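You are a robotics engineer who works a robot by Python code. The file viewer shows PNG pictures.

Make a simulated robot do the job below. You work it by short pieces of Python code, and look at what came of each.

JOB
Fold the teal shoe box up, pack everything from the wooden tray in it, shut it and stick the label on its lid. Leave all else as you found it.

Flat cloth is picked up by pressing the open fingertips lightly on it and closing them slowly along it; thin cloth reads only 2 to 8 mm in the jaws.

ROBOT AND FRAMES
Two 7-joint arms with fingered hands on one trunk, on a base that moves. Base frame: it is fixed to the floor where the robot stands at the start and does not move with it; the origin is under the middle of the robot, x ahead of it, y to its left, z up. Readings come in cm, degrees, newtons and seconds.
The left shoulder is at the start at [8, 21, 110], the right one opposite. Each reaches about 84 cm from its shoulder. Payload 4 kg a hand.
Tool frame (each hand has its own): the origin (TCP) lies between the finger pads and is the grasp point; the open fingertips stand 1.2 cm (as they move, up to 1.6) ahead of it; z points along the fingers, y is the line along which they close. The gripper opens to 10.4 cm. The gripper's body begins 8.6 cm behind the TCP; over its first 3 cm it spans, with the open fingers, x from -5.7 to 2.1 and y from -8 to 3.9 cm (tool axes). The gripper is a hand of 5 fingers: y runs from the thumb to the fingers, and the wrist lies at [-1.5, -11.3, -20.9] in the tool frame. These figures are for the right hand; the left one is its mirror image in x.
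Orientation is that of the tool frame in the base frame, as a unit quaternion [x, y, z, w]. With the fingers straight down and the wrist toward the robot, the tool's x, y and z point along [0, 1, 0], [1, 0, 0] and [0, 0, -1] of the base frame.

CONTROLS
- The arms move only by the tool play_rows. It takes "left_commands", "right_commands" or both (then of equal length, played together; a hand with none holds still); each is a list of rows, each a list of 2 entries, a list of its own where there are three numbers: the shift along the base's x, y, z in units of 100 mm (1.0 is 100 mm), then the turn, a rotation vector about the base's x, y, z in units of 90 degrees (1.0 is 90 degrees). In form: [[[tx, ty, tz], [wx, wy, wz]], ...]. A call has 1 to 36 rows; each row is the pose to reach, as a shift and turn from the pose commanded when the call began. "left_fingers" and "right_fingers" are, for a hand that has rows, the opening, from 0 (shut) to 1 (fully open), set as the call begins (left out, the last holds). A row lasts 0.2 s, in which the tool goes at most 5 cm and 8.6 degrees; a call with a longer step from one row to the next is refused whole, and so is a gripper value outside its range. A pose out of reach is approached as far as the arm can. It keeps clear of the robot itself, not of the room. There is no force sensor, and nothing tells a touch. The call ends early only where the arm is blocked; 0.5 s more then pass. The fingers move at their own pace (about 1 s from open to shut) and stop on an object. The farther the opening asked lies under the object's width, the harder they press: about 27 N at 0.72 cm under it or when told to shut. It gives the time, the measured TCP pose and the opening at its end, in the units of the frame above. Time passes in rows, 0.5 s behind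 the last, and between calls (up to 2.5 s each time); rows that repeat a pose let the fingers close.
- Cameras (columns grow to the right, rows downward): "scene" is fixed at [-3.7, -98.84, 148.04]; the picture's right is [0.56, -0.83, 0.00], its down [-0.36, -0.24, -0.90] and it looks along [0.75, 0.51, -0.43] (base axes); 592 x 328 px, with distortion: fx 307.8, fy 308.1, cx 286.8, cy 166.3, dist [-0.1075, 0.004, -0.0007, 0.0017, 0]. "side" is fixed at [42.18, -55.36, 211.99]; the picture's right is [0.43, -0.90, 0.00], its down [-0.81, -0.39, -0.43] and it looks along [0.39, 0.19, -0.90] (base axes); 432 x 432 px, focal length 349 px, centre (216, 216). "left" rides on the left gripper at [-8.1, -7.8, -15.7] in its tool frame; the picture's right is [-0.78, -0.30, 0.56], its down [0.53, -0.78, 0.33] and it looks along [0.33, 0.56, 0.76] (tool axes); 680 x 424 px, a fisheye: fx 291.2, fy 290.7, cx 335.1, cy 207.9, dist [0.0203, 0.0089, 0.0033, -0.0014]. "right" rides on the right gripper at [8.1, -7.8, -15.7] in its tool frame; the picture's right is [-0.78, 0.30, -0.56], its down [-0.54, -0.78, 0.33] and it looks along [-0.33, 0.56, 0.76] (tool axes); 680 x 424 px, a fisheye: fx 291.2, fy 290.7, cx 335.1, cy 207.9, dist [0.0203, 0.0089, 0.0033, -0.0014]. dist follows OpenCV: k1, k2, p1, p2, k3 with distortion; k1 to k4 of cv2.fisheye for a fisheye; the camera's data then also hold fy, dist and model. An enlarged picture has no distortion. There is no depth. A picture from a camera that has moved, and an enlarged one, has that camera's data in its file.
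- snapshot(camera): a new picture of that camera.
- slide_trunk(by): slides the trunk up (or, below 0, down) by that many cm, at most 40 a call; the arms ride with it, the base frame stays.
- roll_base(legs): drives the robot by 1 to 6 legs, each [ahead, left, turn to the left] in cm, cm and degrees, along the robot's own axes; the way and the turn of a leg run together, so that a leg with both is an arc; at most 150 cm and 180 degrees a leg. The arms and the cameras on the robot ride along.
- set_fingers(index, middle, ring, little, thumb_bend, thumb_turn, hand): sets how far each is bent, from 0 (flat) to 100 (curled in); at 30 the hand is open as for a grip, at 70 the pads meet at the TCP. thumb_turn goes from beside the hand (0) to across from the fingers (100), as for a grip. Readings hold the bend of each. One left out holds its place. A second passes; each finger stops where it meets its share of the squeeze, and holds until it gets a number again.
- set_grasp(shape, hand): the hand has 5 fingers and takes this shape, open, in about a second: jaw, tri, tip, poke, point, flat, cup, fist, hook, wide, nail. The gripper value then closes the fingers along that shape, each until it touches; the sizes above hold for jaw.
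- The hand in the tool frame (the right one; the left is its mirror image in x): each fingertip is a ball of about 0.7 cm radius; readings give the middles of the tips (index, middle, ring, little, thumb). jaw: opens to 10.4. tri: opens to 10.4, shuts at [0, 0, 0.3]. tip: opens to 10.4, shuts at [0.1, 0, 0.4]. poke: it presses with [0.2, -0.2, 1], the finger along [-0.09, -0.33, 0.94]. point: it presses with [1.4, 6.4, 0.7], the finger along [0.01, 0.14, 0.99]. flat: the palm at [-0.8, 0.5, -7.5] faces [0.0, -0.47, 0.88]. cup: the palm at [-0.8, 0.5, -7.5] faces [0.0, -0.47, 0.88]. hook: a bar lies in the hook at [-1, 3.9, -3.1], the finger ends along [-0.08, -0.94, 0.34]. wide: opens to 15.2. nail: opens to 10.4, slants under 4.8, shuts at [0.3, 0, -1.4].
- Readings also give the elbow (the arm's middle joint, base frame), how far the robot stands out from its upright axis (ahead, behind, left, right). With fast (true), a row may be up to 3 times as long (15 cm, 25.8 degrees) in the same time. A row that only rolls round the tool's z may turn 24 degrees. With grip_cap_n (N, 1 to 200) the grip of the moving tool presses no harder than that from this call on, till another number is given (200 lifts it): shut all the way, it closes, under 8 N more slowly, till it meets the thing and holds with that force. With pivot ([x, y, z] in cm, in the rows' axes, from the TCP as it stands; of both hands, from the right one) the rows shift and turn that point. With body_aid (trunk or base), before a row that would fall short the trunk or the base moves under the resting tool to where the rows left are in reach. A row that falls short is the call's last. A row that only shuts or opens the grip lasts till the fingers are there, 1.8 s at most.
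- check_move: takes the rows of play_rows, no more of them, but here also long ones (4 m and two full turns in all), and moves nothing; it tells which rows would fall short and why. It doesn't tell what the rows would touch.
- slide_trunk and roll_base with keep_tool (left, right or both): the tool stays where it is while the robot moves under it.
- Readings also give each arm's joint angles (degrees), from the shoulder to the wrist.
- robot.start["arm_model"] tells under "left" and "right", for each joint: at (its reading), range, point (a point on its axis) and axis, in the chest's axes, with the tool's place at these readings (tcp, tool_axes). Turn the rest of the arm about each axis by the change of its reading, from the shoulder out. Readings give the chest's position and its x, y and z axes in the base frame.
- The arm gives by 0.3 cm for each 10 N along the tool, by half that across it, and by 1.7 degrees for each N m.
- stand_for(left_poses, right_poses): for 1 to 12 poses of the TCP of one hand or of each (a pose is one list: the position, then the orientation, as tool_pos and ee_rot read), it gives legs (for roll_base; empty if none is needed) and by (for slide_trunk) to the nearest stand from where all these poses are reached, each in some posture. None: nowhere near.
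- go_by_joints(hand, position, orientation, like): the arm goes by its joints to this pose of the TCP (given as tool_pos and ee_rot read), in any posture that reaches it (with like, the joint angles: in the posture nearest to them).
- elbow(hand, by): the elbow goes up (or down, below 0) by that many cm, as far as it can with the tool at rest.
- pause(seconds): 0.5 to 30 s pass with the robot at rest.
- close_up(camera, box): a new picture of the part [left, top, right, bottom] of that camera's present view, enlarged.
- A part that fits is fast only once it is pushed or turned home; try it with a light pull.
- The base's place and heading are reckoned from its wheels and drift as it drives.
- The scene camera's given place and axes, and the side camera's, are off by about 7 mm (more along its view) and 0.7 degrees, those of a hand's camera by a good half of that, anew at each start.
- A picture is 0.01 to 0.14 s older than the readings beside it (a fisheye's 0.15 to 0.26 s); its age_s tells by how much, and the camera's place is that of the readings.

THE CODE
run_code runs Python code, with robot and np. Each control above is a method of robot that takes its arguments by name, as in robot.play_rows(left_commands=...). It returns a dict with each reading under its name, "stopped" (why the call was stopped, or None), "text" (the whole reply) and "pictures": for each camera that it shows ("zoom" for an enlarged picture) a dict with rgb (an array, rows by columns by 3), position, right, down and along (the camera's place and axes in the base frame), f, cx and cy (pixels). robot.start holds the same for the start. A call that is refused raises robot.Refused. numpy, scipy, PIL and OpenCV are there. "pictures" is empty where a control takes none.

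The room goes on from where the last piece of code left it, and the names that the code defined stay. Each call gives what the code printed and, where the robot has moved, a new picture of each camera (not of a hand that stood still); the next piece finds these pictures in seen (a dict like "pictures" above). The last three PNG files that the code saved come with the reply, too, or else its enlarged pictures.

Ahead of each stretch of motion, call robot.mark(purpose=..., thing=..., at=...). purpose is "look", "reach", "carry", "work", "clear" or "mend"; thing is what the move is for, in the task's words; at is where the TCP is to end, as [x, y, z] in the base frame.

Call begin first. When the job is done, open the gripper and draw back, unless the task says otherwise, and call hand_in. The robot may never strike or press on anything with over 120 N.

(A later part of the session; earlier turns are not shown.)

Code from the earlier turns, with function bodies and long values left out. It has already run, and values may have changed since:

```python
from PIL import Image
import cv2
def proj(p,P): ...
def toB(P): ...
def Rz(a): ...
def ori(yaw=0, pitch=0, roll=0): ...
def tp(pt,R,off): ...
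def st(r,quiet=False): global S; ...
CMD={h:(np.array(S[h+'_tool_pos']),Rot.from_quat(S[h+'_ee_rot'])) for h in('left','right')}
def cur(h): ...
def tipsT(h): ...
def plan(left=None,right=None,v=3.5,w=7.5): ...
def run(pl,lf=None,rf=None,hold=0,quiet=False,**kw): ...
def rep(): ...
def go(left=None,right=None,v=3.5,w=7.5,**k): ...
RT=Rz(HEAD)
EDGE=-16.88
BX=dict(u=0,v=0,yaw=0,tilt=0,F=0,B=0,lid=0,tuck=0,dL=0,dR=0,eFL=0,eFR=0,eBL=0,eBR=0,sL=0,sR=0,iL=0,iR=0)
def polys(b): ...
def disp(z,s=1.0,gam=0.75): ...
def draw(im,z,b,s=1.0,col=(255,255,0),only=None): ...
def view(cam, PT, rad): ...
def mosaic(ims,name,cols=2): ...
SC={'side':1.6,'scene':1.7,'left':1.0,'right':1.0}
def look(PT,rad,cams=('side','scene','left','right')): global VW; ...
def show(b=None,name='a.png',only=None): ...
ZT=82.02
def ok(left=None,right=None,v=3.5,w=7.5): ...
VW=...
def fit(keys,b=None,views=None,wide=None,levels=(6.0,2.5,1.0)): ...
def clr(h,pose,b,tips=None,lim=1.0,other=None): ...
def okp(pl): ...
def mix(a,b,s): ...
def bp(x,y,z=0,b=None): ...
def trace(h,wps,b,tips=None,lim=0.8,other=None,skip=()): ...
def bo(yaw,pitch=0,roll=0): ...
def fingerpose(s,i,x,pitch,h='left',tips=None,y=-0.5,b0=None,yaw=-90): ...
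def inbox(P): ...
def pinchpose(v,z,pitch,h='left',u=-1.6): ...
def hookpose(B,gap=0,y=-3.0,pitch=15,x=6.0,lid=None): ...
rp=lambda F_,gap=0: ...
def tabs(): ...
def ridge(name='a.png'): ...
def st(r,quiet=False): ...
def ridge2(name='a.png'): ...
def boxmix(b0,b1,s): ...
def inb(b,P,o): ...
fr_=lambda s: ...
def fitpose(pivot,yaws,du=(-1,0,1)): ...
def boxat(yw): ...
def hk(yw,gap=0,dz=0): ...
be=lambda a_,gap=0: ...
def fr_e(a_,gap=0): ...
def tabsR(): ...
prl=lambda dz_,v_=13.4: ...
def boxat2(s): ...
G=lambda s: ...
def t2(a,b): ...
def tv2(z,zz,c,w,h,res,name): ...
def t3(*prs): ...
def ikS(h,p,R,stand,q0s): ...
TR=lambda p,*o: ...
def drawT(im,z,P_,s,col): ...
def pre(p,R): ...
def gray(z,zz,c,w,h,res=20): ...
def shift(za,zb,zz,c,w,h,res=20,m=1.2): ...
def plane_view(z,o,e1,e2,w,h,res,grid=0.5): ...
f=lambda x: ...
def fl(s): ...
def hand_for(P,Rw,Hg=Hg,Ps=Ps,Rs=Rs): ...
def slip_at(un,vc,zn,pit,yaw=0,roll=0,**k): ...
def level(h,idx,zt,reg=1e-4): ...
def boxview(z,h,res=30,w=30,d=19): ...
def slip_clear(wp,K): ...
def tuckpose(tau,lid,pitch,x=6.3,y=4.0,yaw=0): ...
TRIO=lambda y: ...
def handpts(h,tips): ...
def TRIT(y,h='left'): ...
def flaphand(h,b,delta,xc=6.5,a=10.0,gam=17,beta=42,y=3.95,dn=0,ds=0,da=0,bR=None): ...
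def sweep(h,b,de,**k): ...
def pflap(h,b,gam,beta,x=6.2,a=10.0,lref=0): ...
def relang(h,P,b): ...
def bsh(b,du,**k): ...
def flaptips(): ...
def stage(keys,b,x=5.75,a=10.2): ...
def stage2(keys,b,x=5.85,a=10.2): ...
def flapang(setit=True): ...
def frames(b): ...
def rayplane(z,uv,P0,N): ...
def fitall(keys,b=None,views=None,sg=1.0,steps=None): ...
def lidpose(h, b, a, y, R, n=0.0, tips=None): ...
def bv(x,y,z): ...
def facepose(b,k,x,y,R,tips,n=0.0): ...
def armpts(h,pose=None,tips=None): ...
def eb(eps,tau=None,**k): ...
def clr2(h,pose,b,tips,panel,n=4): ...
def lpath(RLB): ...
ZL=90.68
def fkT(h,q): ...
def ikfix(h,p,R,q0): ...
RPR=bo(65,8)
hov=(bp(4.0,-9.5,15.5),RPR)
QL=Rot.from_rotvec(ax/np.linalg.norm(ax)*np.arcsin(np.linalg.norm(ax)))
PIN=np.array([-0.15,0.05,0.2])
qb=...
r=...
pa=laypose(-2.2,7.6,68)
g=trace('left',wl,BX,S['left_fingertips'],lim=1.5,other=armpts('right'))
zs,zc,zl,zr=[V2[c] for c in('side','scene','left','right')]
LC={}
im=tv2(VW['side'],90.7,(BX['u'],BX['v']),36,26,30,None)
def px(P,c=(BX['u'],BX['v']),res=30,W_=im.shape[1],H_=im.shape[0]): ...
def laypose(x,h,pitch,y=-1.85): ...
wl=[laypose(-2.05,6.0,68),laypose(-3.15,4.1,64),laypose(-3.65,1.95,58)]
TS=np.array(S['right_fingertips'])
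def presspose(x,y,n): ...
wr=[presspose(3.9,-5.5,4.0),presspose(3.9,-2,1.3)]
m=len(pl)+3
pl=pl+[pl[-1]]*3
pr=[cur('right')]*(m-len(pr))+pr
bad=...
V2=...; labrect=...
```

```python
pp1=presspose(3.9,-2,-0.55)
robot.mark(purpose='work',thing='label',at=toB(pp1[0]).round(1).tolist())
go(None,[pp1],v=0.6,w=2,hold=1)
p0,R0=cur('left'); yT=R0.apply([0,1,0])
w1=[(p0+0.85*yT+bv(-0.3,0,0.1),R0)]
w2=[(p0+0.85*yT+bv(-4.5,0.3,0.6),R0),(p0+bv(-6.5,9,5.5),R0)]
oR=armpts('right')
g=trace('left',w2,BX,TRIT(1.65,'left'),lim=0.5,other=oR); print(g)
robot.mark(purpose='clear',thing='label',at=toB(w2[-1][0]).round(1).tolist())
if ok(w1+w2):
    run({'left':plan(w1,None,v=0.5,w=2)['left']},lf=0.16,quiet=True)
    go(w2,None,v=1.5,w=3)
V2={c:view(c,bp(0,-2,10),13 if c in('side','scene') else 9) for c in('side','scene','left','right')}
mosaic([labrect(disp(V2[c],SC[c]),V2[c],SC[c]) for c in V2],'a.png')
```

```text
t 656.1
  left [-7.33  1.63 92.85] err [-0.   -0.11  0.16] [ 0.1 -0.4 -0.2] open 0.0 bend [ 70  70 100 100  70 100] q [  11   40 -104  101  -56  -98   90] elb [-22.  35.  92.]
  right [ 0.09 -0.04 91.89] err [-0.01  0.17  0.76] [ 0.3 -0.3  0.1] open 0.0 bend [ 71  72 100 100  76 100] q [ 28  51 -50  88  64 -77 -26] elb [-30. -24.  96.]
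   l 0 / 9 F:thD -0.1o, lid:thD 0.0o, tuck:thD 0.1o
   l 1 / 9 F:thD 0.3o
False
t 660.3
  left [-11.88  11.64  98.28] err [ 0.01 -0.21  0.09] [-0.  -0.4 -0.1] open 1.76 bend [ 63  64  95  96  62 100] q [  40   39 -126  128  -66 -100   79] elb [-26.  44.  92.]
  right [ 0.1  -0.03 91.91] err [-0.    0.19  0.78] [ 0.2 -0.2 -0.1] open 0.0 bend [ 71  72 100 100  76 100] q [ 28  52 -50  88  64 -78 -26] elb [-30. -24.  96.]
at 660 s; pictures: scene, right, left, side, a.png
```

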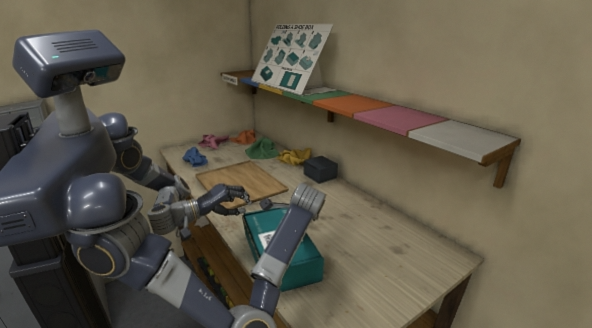

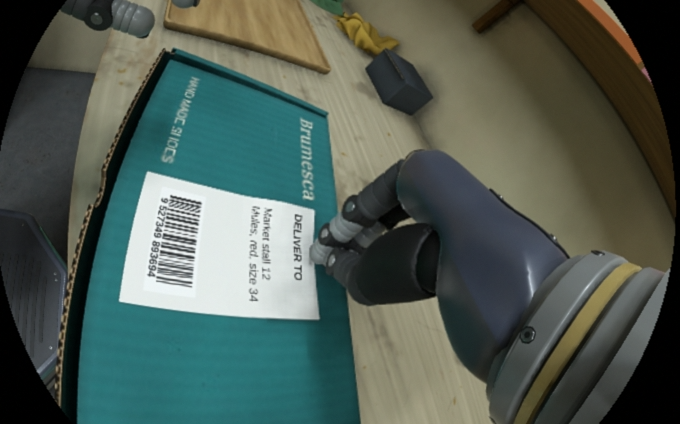

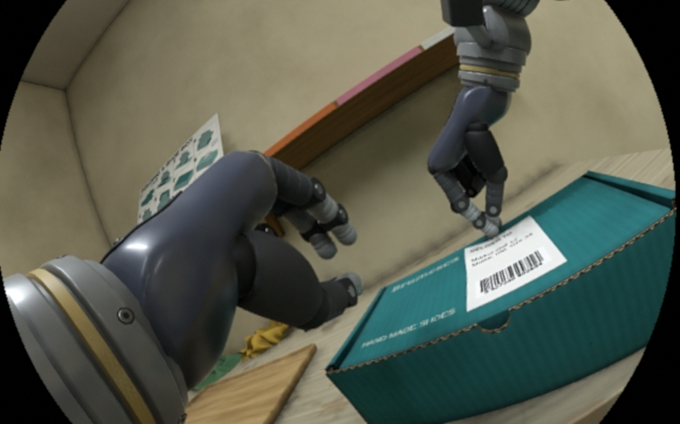

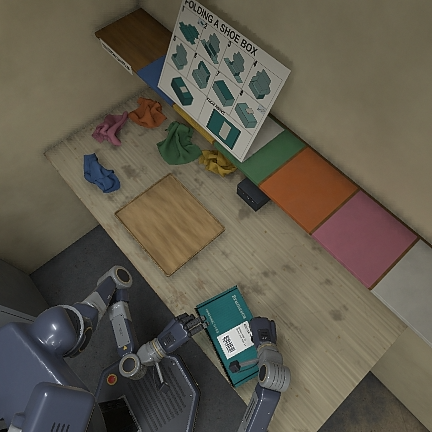

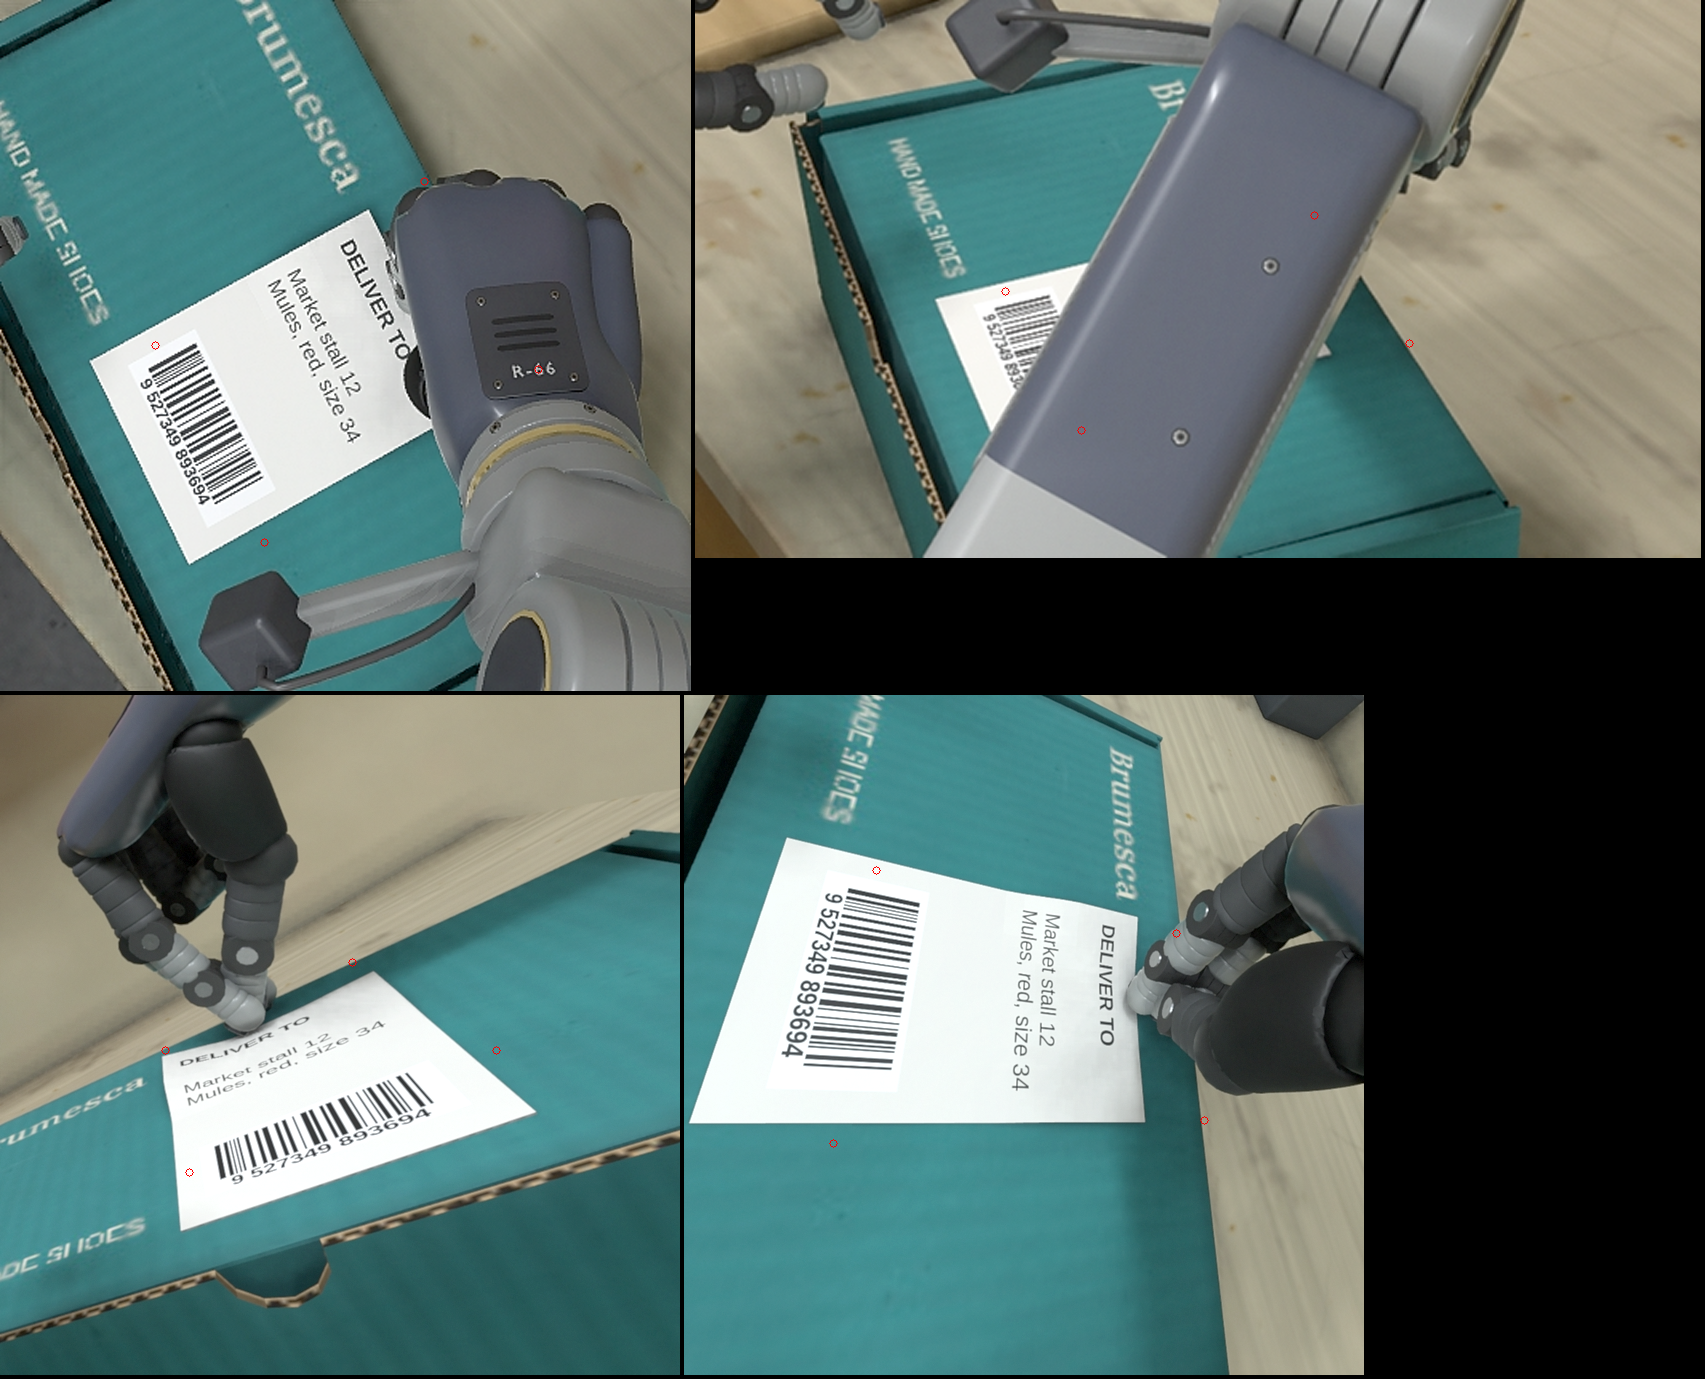

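```python
zs,zc,zl,zr=[V2[c] for c in('side','scene','left','right')]
LC={}
LC['fl']=t3((zs,(369,209),1.6),(zl,(162,361),1.0),(zr,(453,222),1.0))
LC['fr']=t3((zc,(637,353),1.7),(zl,(374,277),1.0),(zr,(461,427),1.0))
LC['nl']=t3((zs,(90,360),1.6),(zl,(181,535),1.0),(zr,(103,142),1.0),(zc,(240,298),1.7))
LC['nr']=t3((zs,(189,564),1.6),(zl,(537,417),1.0),(zr,(5,428),1.0))
look(np.array([BX['u']-2,BX['v'],88]),20)
BX.update(u=BX['u']-2.1,v=BX['v']+0.4,yaw=-13.5)
fit(['u','v','yaw'],levels=(6.0,2.5,1.0))
for k,v in LC.items(): print(k,inbox(v[0]).round(2),v[1])
im=tv2(VW['side'],90.7,(BX['u'],BX['v']),36,26,30,None)
def px(P,c=(BX['u'],BX['v']),res=30,W_=im.shape[1],H_=im.shape[0]): return (int(W_/2-(P[1]-c[1])*res),int(H_/2-(P[0]-c[0])*res))
for k in('lid','rL','rR'):
    Q=polys(BX)[k]
    for i in range(len(Q)): cv2.line(im,px(Q[i]),px(Q[(i+1)%len(Q)]),(255,255,0),1)
Image.fromarray(im).save('a.png'); show(BX,'b.png',only=('lid','F','sR','sL')); print(bp(-7.9,-14.2,0),EDGE)
```

```text
{'u': -5.12, 'v': 3.2, 'yaw': -14.24}
fl [5.29 1.92 9.14] [0.07, 0.07, 0.02]
fr [ 5.24 -5.68  8.85] [0.1, 0.1, 0.0]
nl [-6.13  2.02  8.38] [0.06, 0.1, 0.04, 0.09]
nr [-6.16 -5.64  8.33] [0.08, 0.08, 0.0]
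[-16.27  -8.62  82.02] -16.88
at 660 s; pictures: a.png, b.png
```

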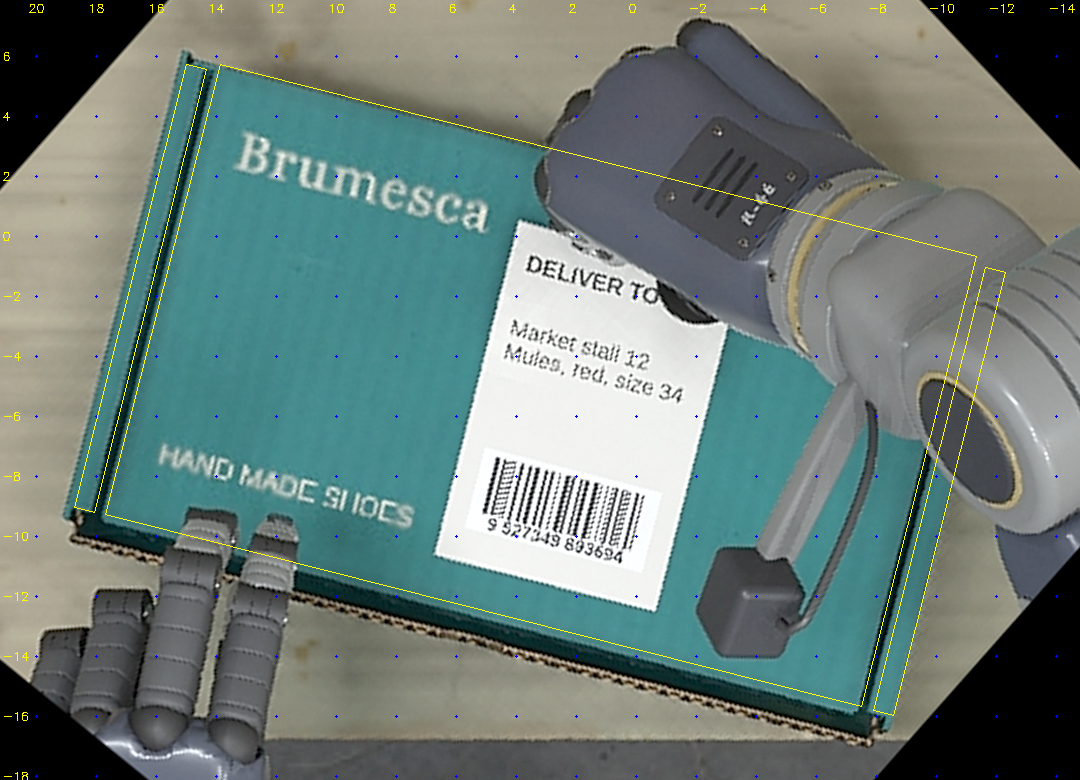

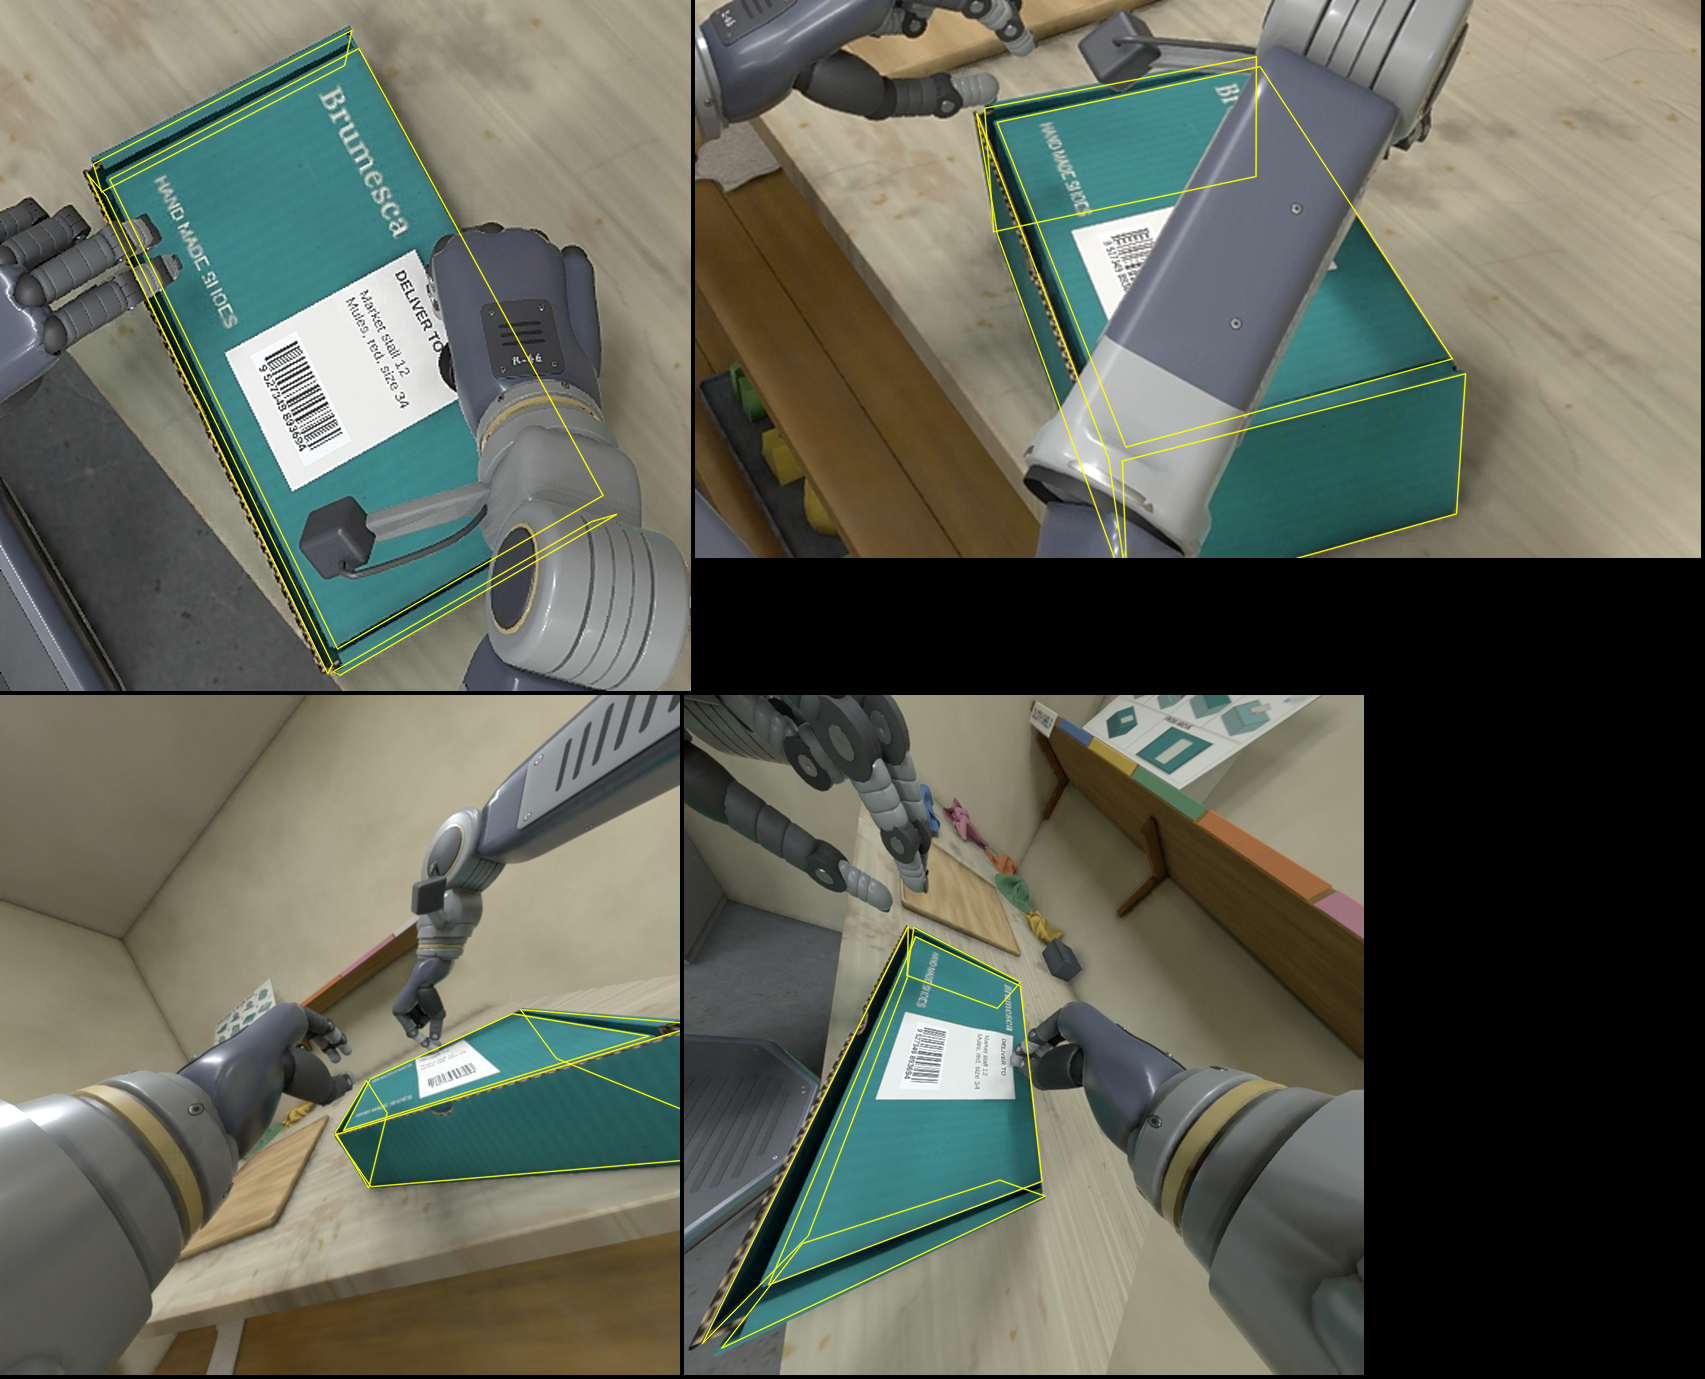

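```python
z1=view('left',bp(4,-2,8.8),5); z2=view('right',bp(3,0.5,8.8),3.5); z3=view('right',bp(3,-4.5,8.8),3.5); z4=view('left',bp(-4,-2,8.5),5)
def enh(z,s=1.25):
    im=cv2.resize(z['rgb'],None,fx=s,fy=s,interpolation=cv2.INTER_CUBIC).astype(float); return np.clip((im/255)**1.3*300,0,255).astype(np.uint8)
mosaic([enh(z) for z in(z1,z2,z3,z4)],'a.png'); print(inbox(tipsT('right')).round(2))
```

```text
[[ 5.09 -1.44  9.52]
 [ 6.76 -2.13  9.71]
 [ 7.62 -4.05 16.29]
 [ 8.64 -4.77 16.85]
 [ 5.92 -1.7   9.9 ]]
at 660 s; pictures: a.png
```

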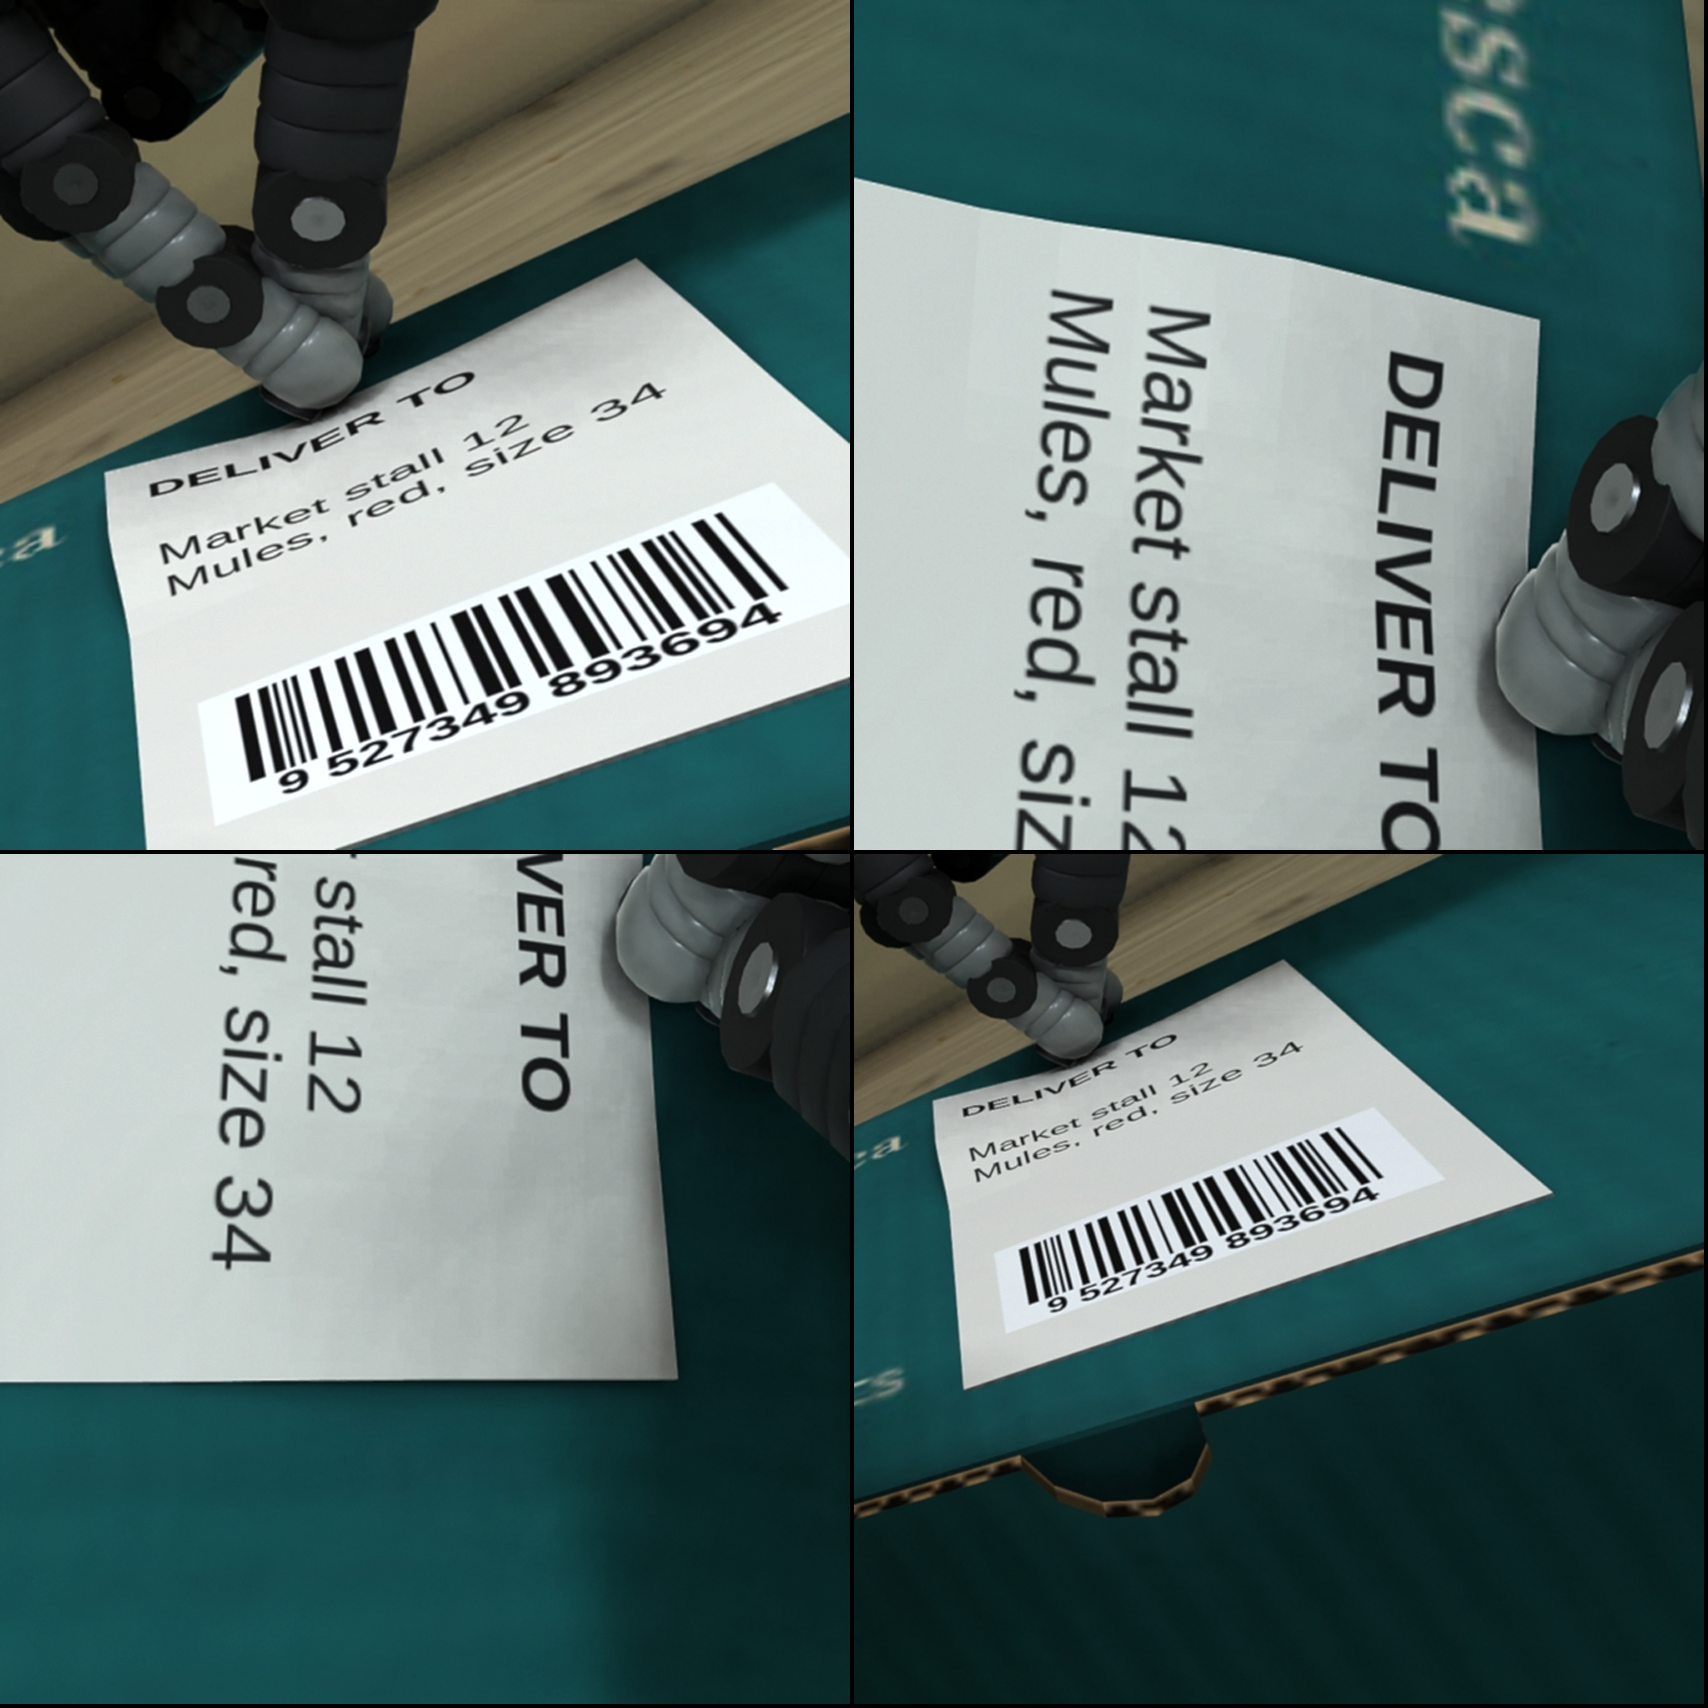

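```python
RPR=cur('right')[1]
def dab(x,y,n):
    # index tip over (x,y) of the box, n cm above touching the label
    zl_=8.62-(5.3-x)*0.026
    return tp(bp(x,y,zl_+0.9+n),RPR,TS[0])
def dabs(pts,n=-0.5,lift=0.9):
    rows=[]; last=inbox(cur('right')[0]+RPR.apply(TS[0]))[:2]
    for x,y in pts:
        a=np.array(last); b_=np.array([x,y])
        rows+=[dab(*(a+0.05*(b_-a)),lift*0.6),dab(*(a+0.5*(b_-a)),lift*1.2),dab(*(a+0.97*(b_-a)),lift*0.8),dab(x,y,0.0),dab(x,y,n),dab(x,y,n)]
        last=b_
    return rows
print(inbox(cur('right')[0]+RPR.apply(TS[0])))
rows=dabs([(3.7,0.6),(3.6,-4.2)])
oL=armpts('left'); print({clr('right',q,BX,TS,1.0,oL) for q in rows[::3]})
robot.mark(purpose='work',thing='label',at=toB(rows[-1][0]).round(1).tolist())
if okp({'right':rows}):
    run({'right':rows})
    z1=view('left',bp(3,-2,8.8),5.5); z2=view('right',bp(0,-2,8.8),8)
    mosaic([enh(z) for z in(z1,z2)],'a.png'); print(inbox(tipsT('right')).round(2))
```

```text
[ 5.16 -1.43  8.78]
{'lid:indT 0.7o', 'lid:indT 0.2o'}
t 662.8
  left [-11.86  11.75  98.29] err [ 0.03 -0.11  0.1 ] [-0.  -0.4 -0.1] open 1.76 bend [ 63  64  95  96  62 100] q [  39   39 -126  128  -66 -100   79] elb [-26.  44.  92.]
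  right [-2.1  -2.53 91.98] err [-0.01 -0.02  0.66] [ 0.2 -0.4 -0.1] open 0.0 bend [ 71  72 100 100  76 100] q [ 34  49 -51  93  65 -80 -27] elb [-32. -25.  94.]
[[ 3.64 -4.4   9.67]
 [ 5.25 -5.09  9.78]
 [ 6.08 -7.02 16.37]
 [ 7.1  -7.74 16.93]
 [ 4.41 -4.67  9.97]]
at 663 s; pictures: scene, right, side, a.png
```

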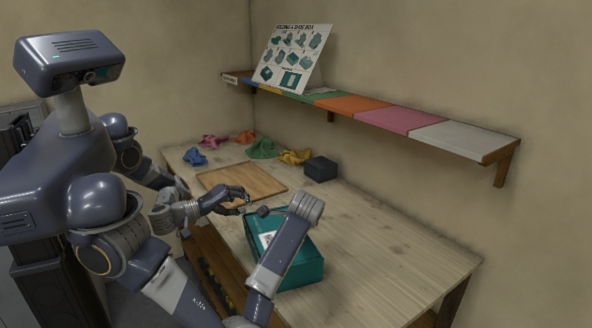

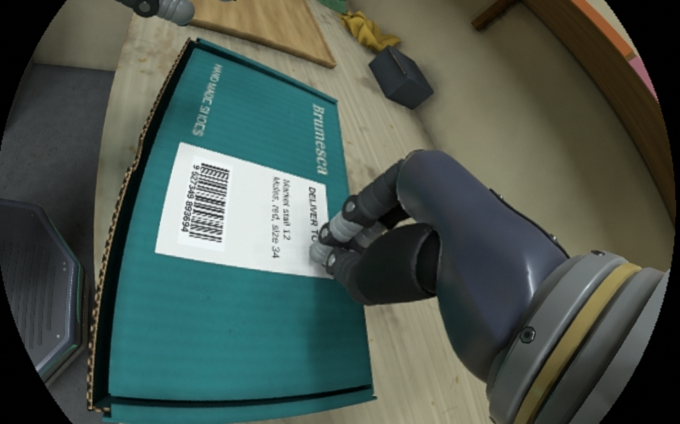

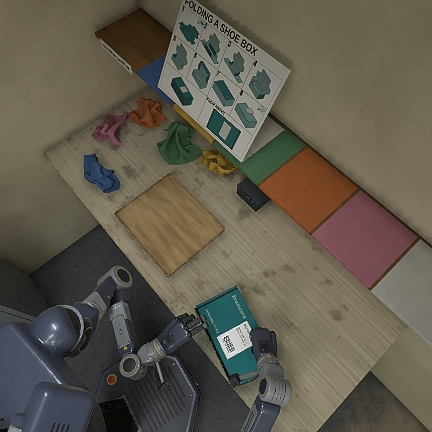

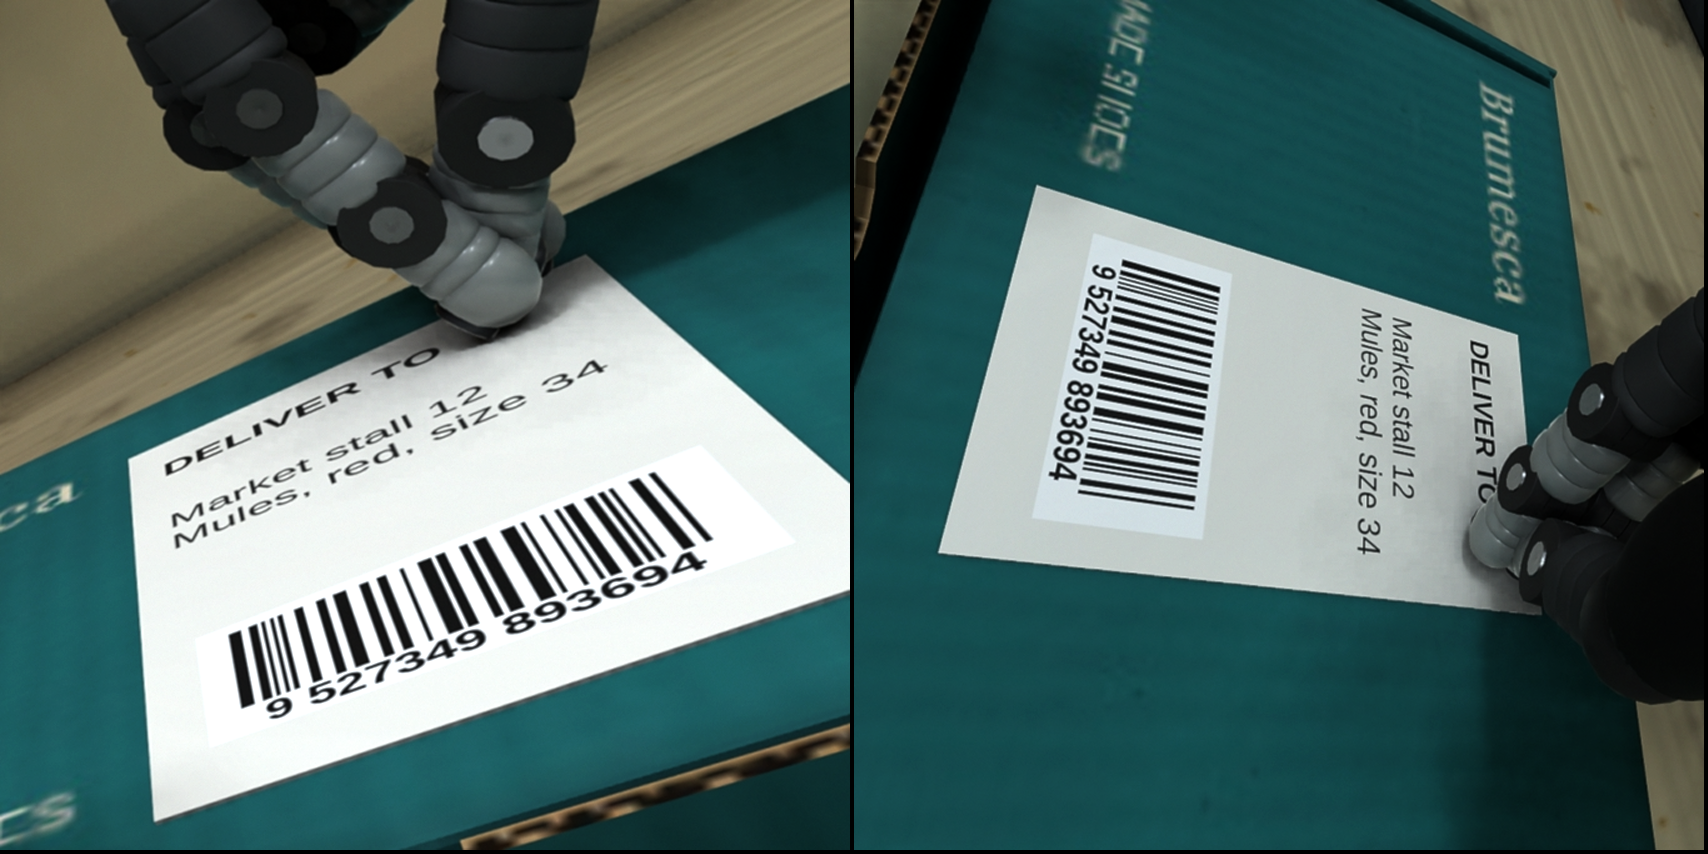

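```python
rows=dabs([(-0.4,-4.2),(-0.4,-1.7),(-0.4,0.7),(-4.3,0.7),(-4.3,-1.7),(-4.3,-4.2)],n=-0.45)
print({clr('right',q,BX,TS,1.5,oL) for q in rows[::3]})
robot.mark(purpose='work',thing='label',at=toB(rows[-1][0]).round(1).tolist())
if okp({'right':rows}):
    run({'right':rows})
    z1=view('left',bp(0,-2,8.8),7); z2=view('right',bp(0,-2,8.8),8)
    mosaic([enh(z) for z in(z1,z2)],'a.png'); print(inbox(tipsT('right')).round(2))
```

```text
{'lid:indT 0.1o', 'lid:indT 0.7o'}
t 670.1
  left [-11.85  11.72  98.28] err [ 0.05 -0.14  0.09] [-0.  -0.4 -0.1] open 1.76 bend [ 63  64  95  96  62 100] q [  40   39 -126  127  -66 -100   79] elb [-25.  44.  93.]
  right [-9.8  -0.6  91.52] err [-0.05 -0.03  0.35] [ 0.1 -0.2 -0. ] open 0.0 bend [ 71  72 100 100  76 100] q [ 42  40 -57 111  60 -85 -20] elb [-37. -25.  91.]
[[-4.29 -4.42  9.21]
 [-2.69 -5.12  9.32]
 [-1.83 -7.03 15.91]
 [-0.81 -7.75 16.46]
 [-3.53 -4.69  9.51]]
at 670 s; pictures: scene, right, side, a.png
```

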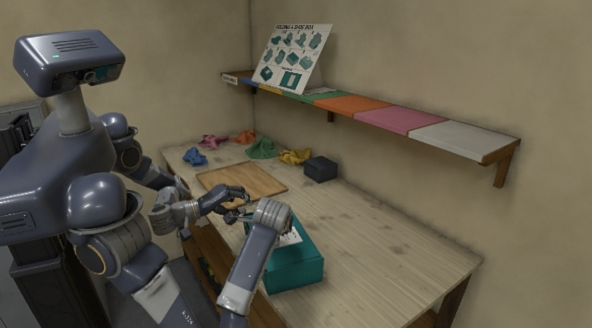

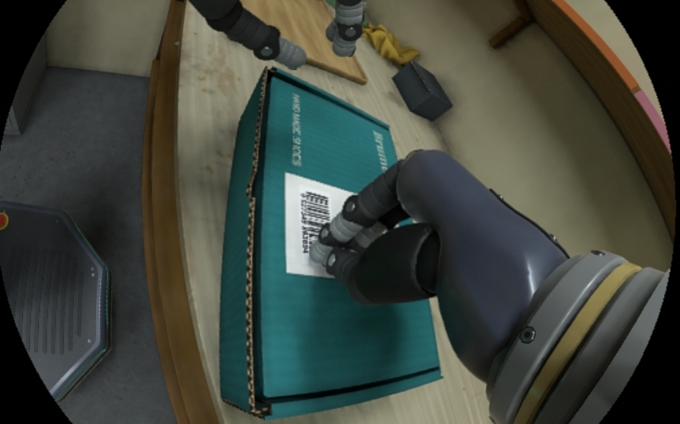

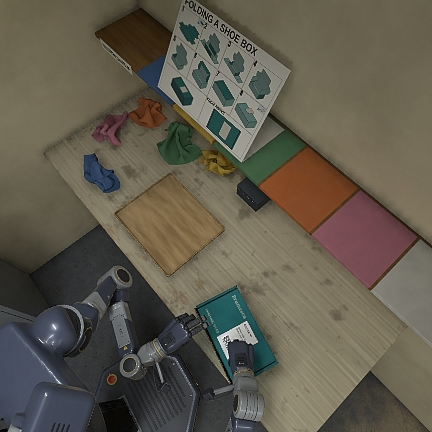

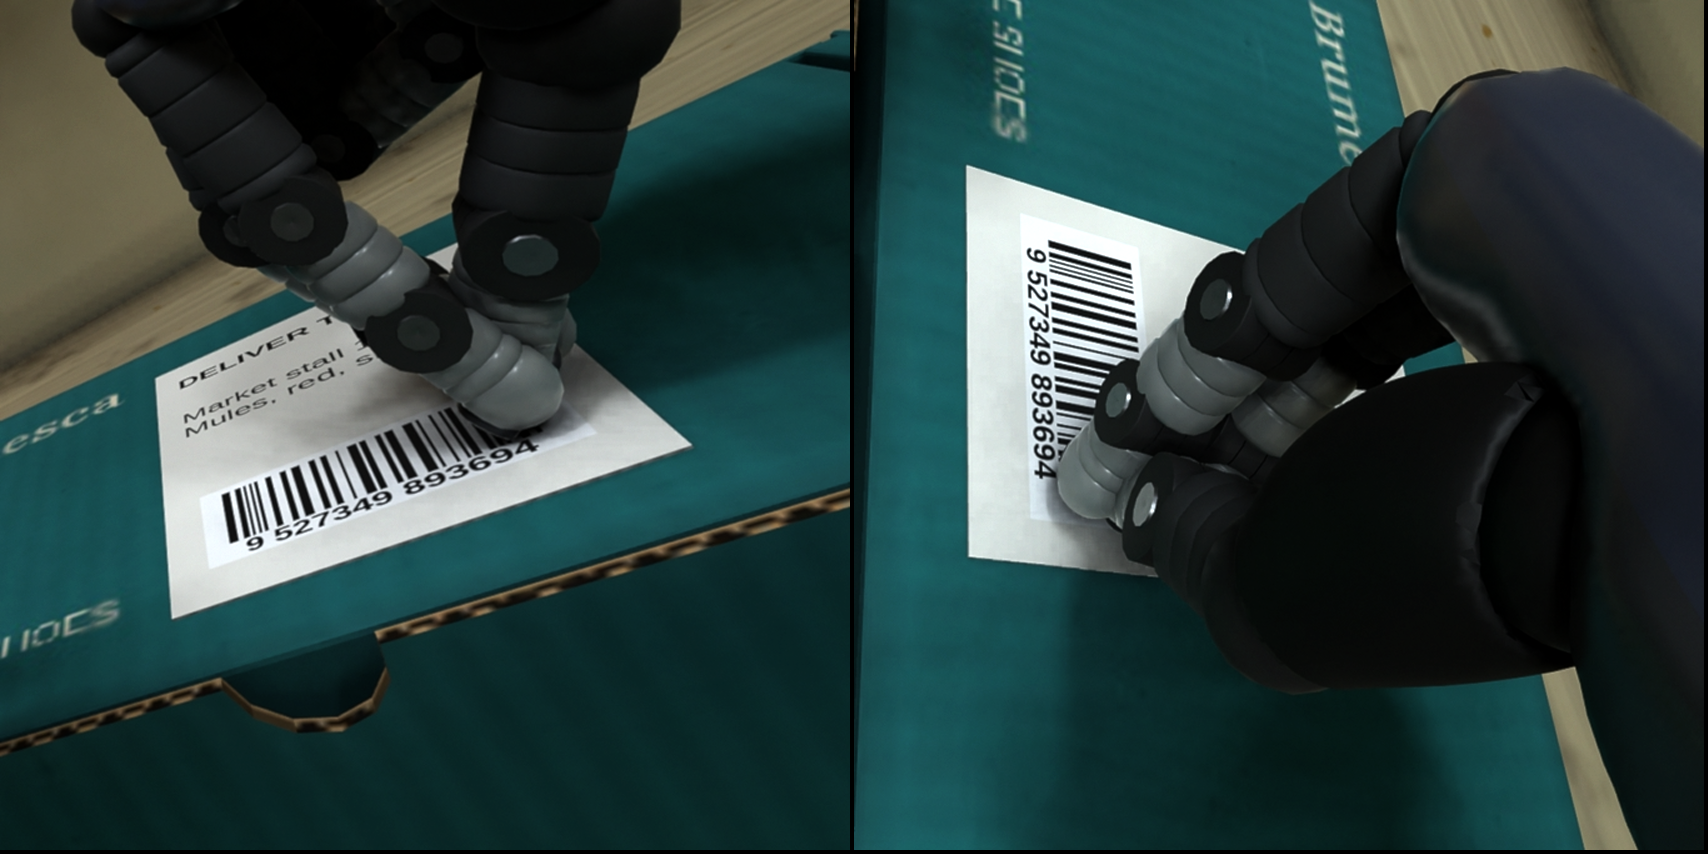

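```python
p0,R0=cur('right'); q0,Q0=cur('left')
wr1=[(p0+[0,0,3.0],R0)]
wr2=[(p0+[0.5,-6,8],R0),(np.array([-9,-20,104.0]),Rz(-15)*R0)]
wl2=[(q0+[2,8,4],Q0),(np.array([-6,28,105.0]),ori(-5,50))]
robot.mark(purpose='clear',thing='shoe box',at=toB(wr2[-1][0]).round(1).tolist())
g=[trace('right',wr1+wr2,BX,TRIT(5.9,'right'),lim=0.5,skip=('lid:th','lid:ind','lid:mid','tuck')),trace('left',wl2,BX,TRIT(5.9,'left'),lim=1.0)]; print(g)
if all(g) and ok(wl2,wr1+wr2):
    go(None,wr1,v=1.5,w=3,quiet=True)
    go(wl2,wr2,v=2.8,w=4,lf=1.0,rf=1.0,grip_cap_n=200)
    look(np.array([BX['u'],BX['v'],88]),19); show(None,'a.png')
```

```text
[True, True]
left hand would fall short: row 7, 8, 9, 10 (row 7: the arm would meet the robot's body; short by 1.9 cm and 2.0 degrees; the last pose is in reach with the trunk moved by 5.0 cm; with body_aid the robot looks for a place from which the rows are in reach)
left fingertips at the last pose, as now bent (base frame): [[66.8, -33.2, 106.1], [67.6, -31.5, 106.0], [63.0, -27.3, 108.1], [63.1, -26.0, 108.4], [65.3, -31.4, 103.7]]
right fingertips at the last pose, as now bent (base frame): [[44.8, -74.0, 103.7], [45.2, -75.8, 103.8], [44.3, -77.6, 110.4], [44.4, -78.8, 110.9], [45.1, -74.8, 104.0]]
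at 670 s; pictures: scene, side
```

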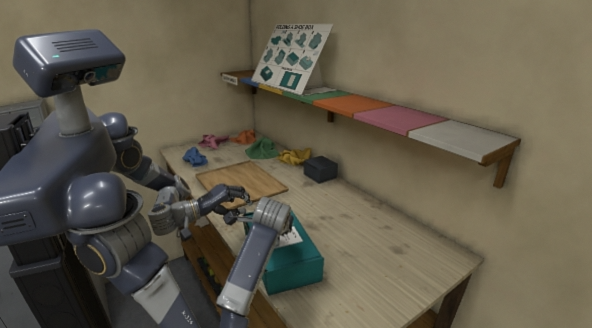

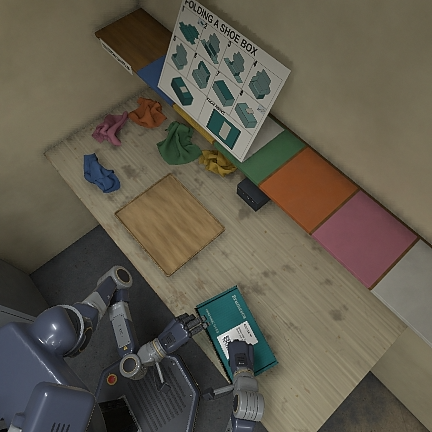

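```python
wl2=[(q0+[4,6,5],Q0),(np.array([2,28,107.0]),Q0)]
wr2=[(p0+[0.5,-6,9],R0),(np.array([-7,-20,106.0]),Rz(-15)*R0)]
robot.mark(purpose='clear',thing='shoe box',at=toB(wr2[-1][0]).round(1).tolist())
g=[trace('right',wr1+wr2,BX,TRIT(5.9,'right'),lim=0.5,skip=('lid:th','lid:ind','lid:mid','tuck')),trace('left',wl2,BX,TRIT(5.9,'left'),lim=1.0)]; print(g)
if all(g) and ok(wl2,wr1+wr2):
    go(None,wr1,v=1.5,w=3,quiet=True)
    go(wl2,wr2,v=2.8,w=4,lf=1.0,rf=1.0,grip_cap_n=200)
    look(np.array([BX['u'],BX['v'],88]),19); show(None,'a.png')
```

```text
[True, True]
t 674.0
  left [  2.04  28.06 107.22] err [0.04 0.06 0.22] [ 0.  -0.5 -0.2] open 9.77 bend [30 30 95 96 34 97] q [  78   75 -104  132  -27  -56   94] elb [-33.  60. 108.]
  right [ -6.83 -19.87 106.05] err [0.17 0.13 0.05] [0.1 0.1 0.1] open 9.76 bend [31 30 95 96 33 97] q [  51   65  -34   95   79 -101  -20] elb [-35. -33. 101.]
at 674 s; pictures: scene, right, left, side, a.png
```

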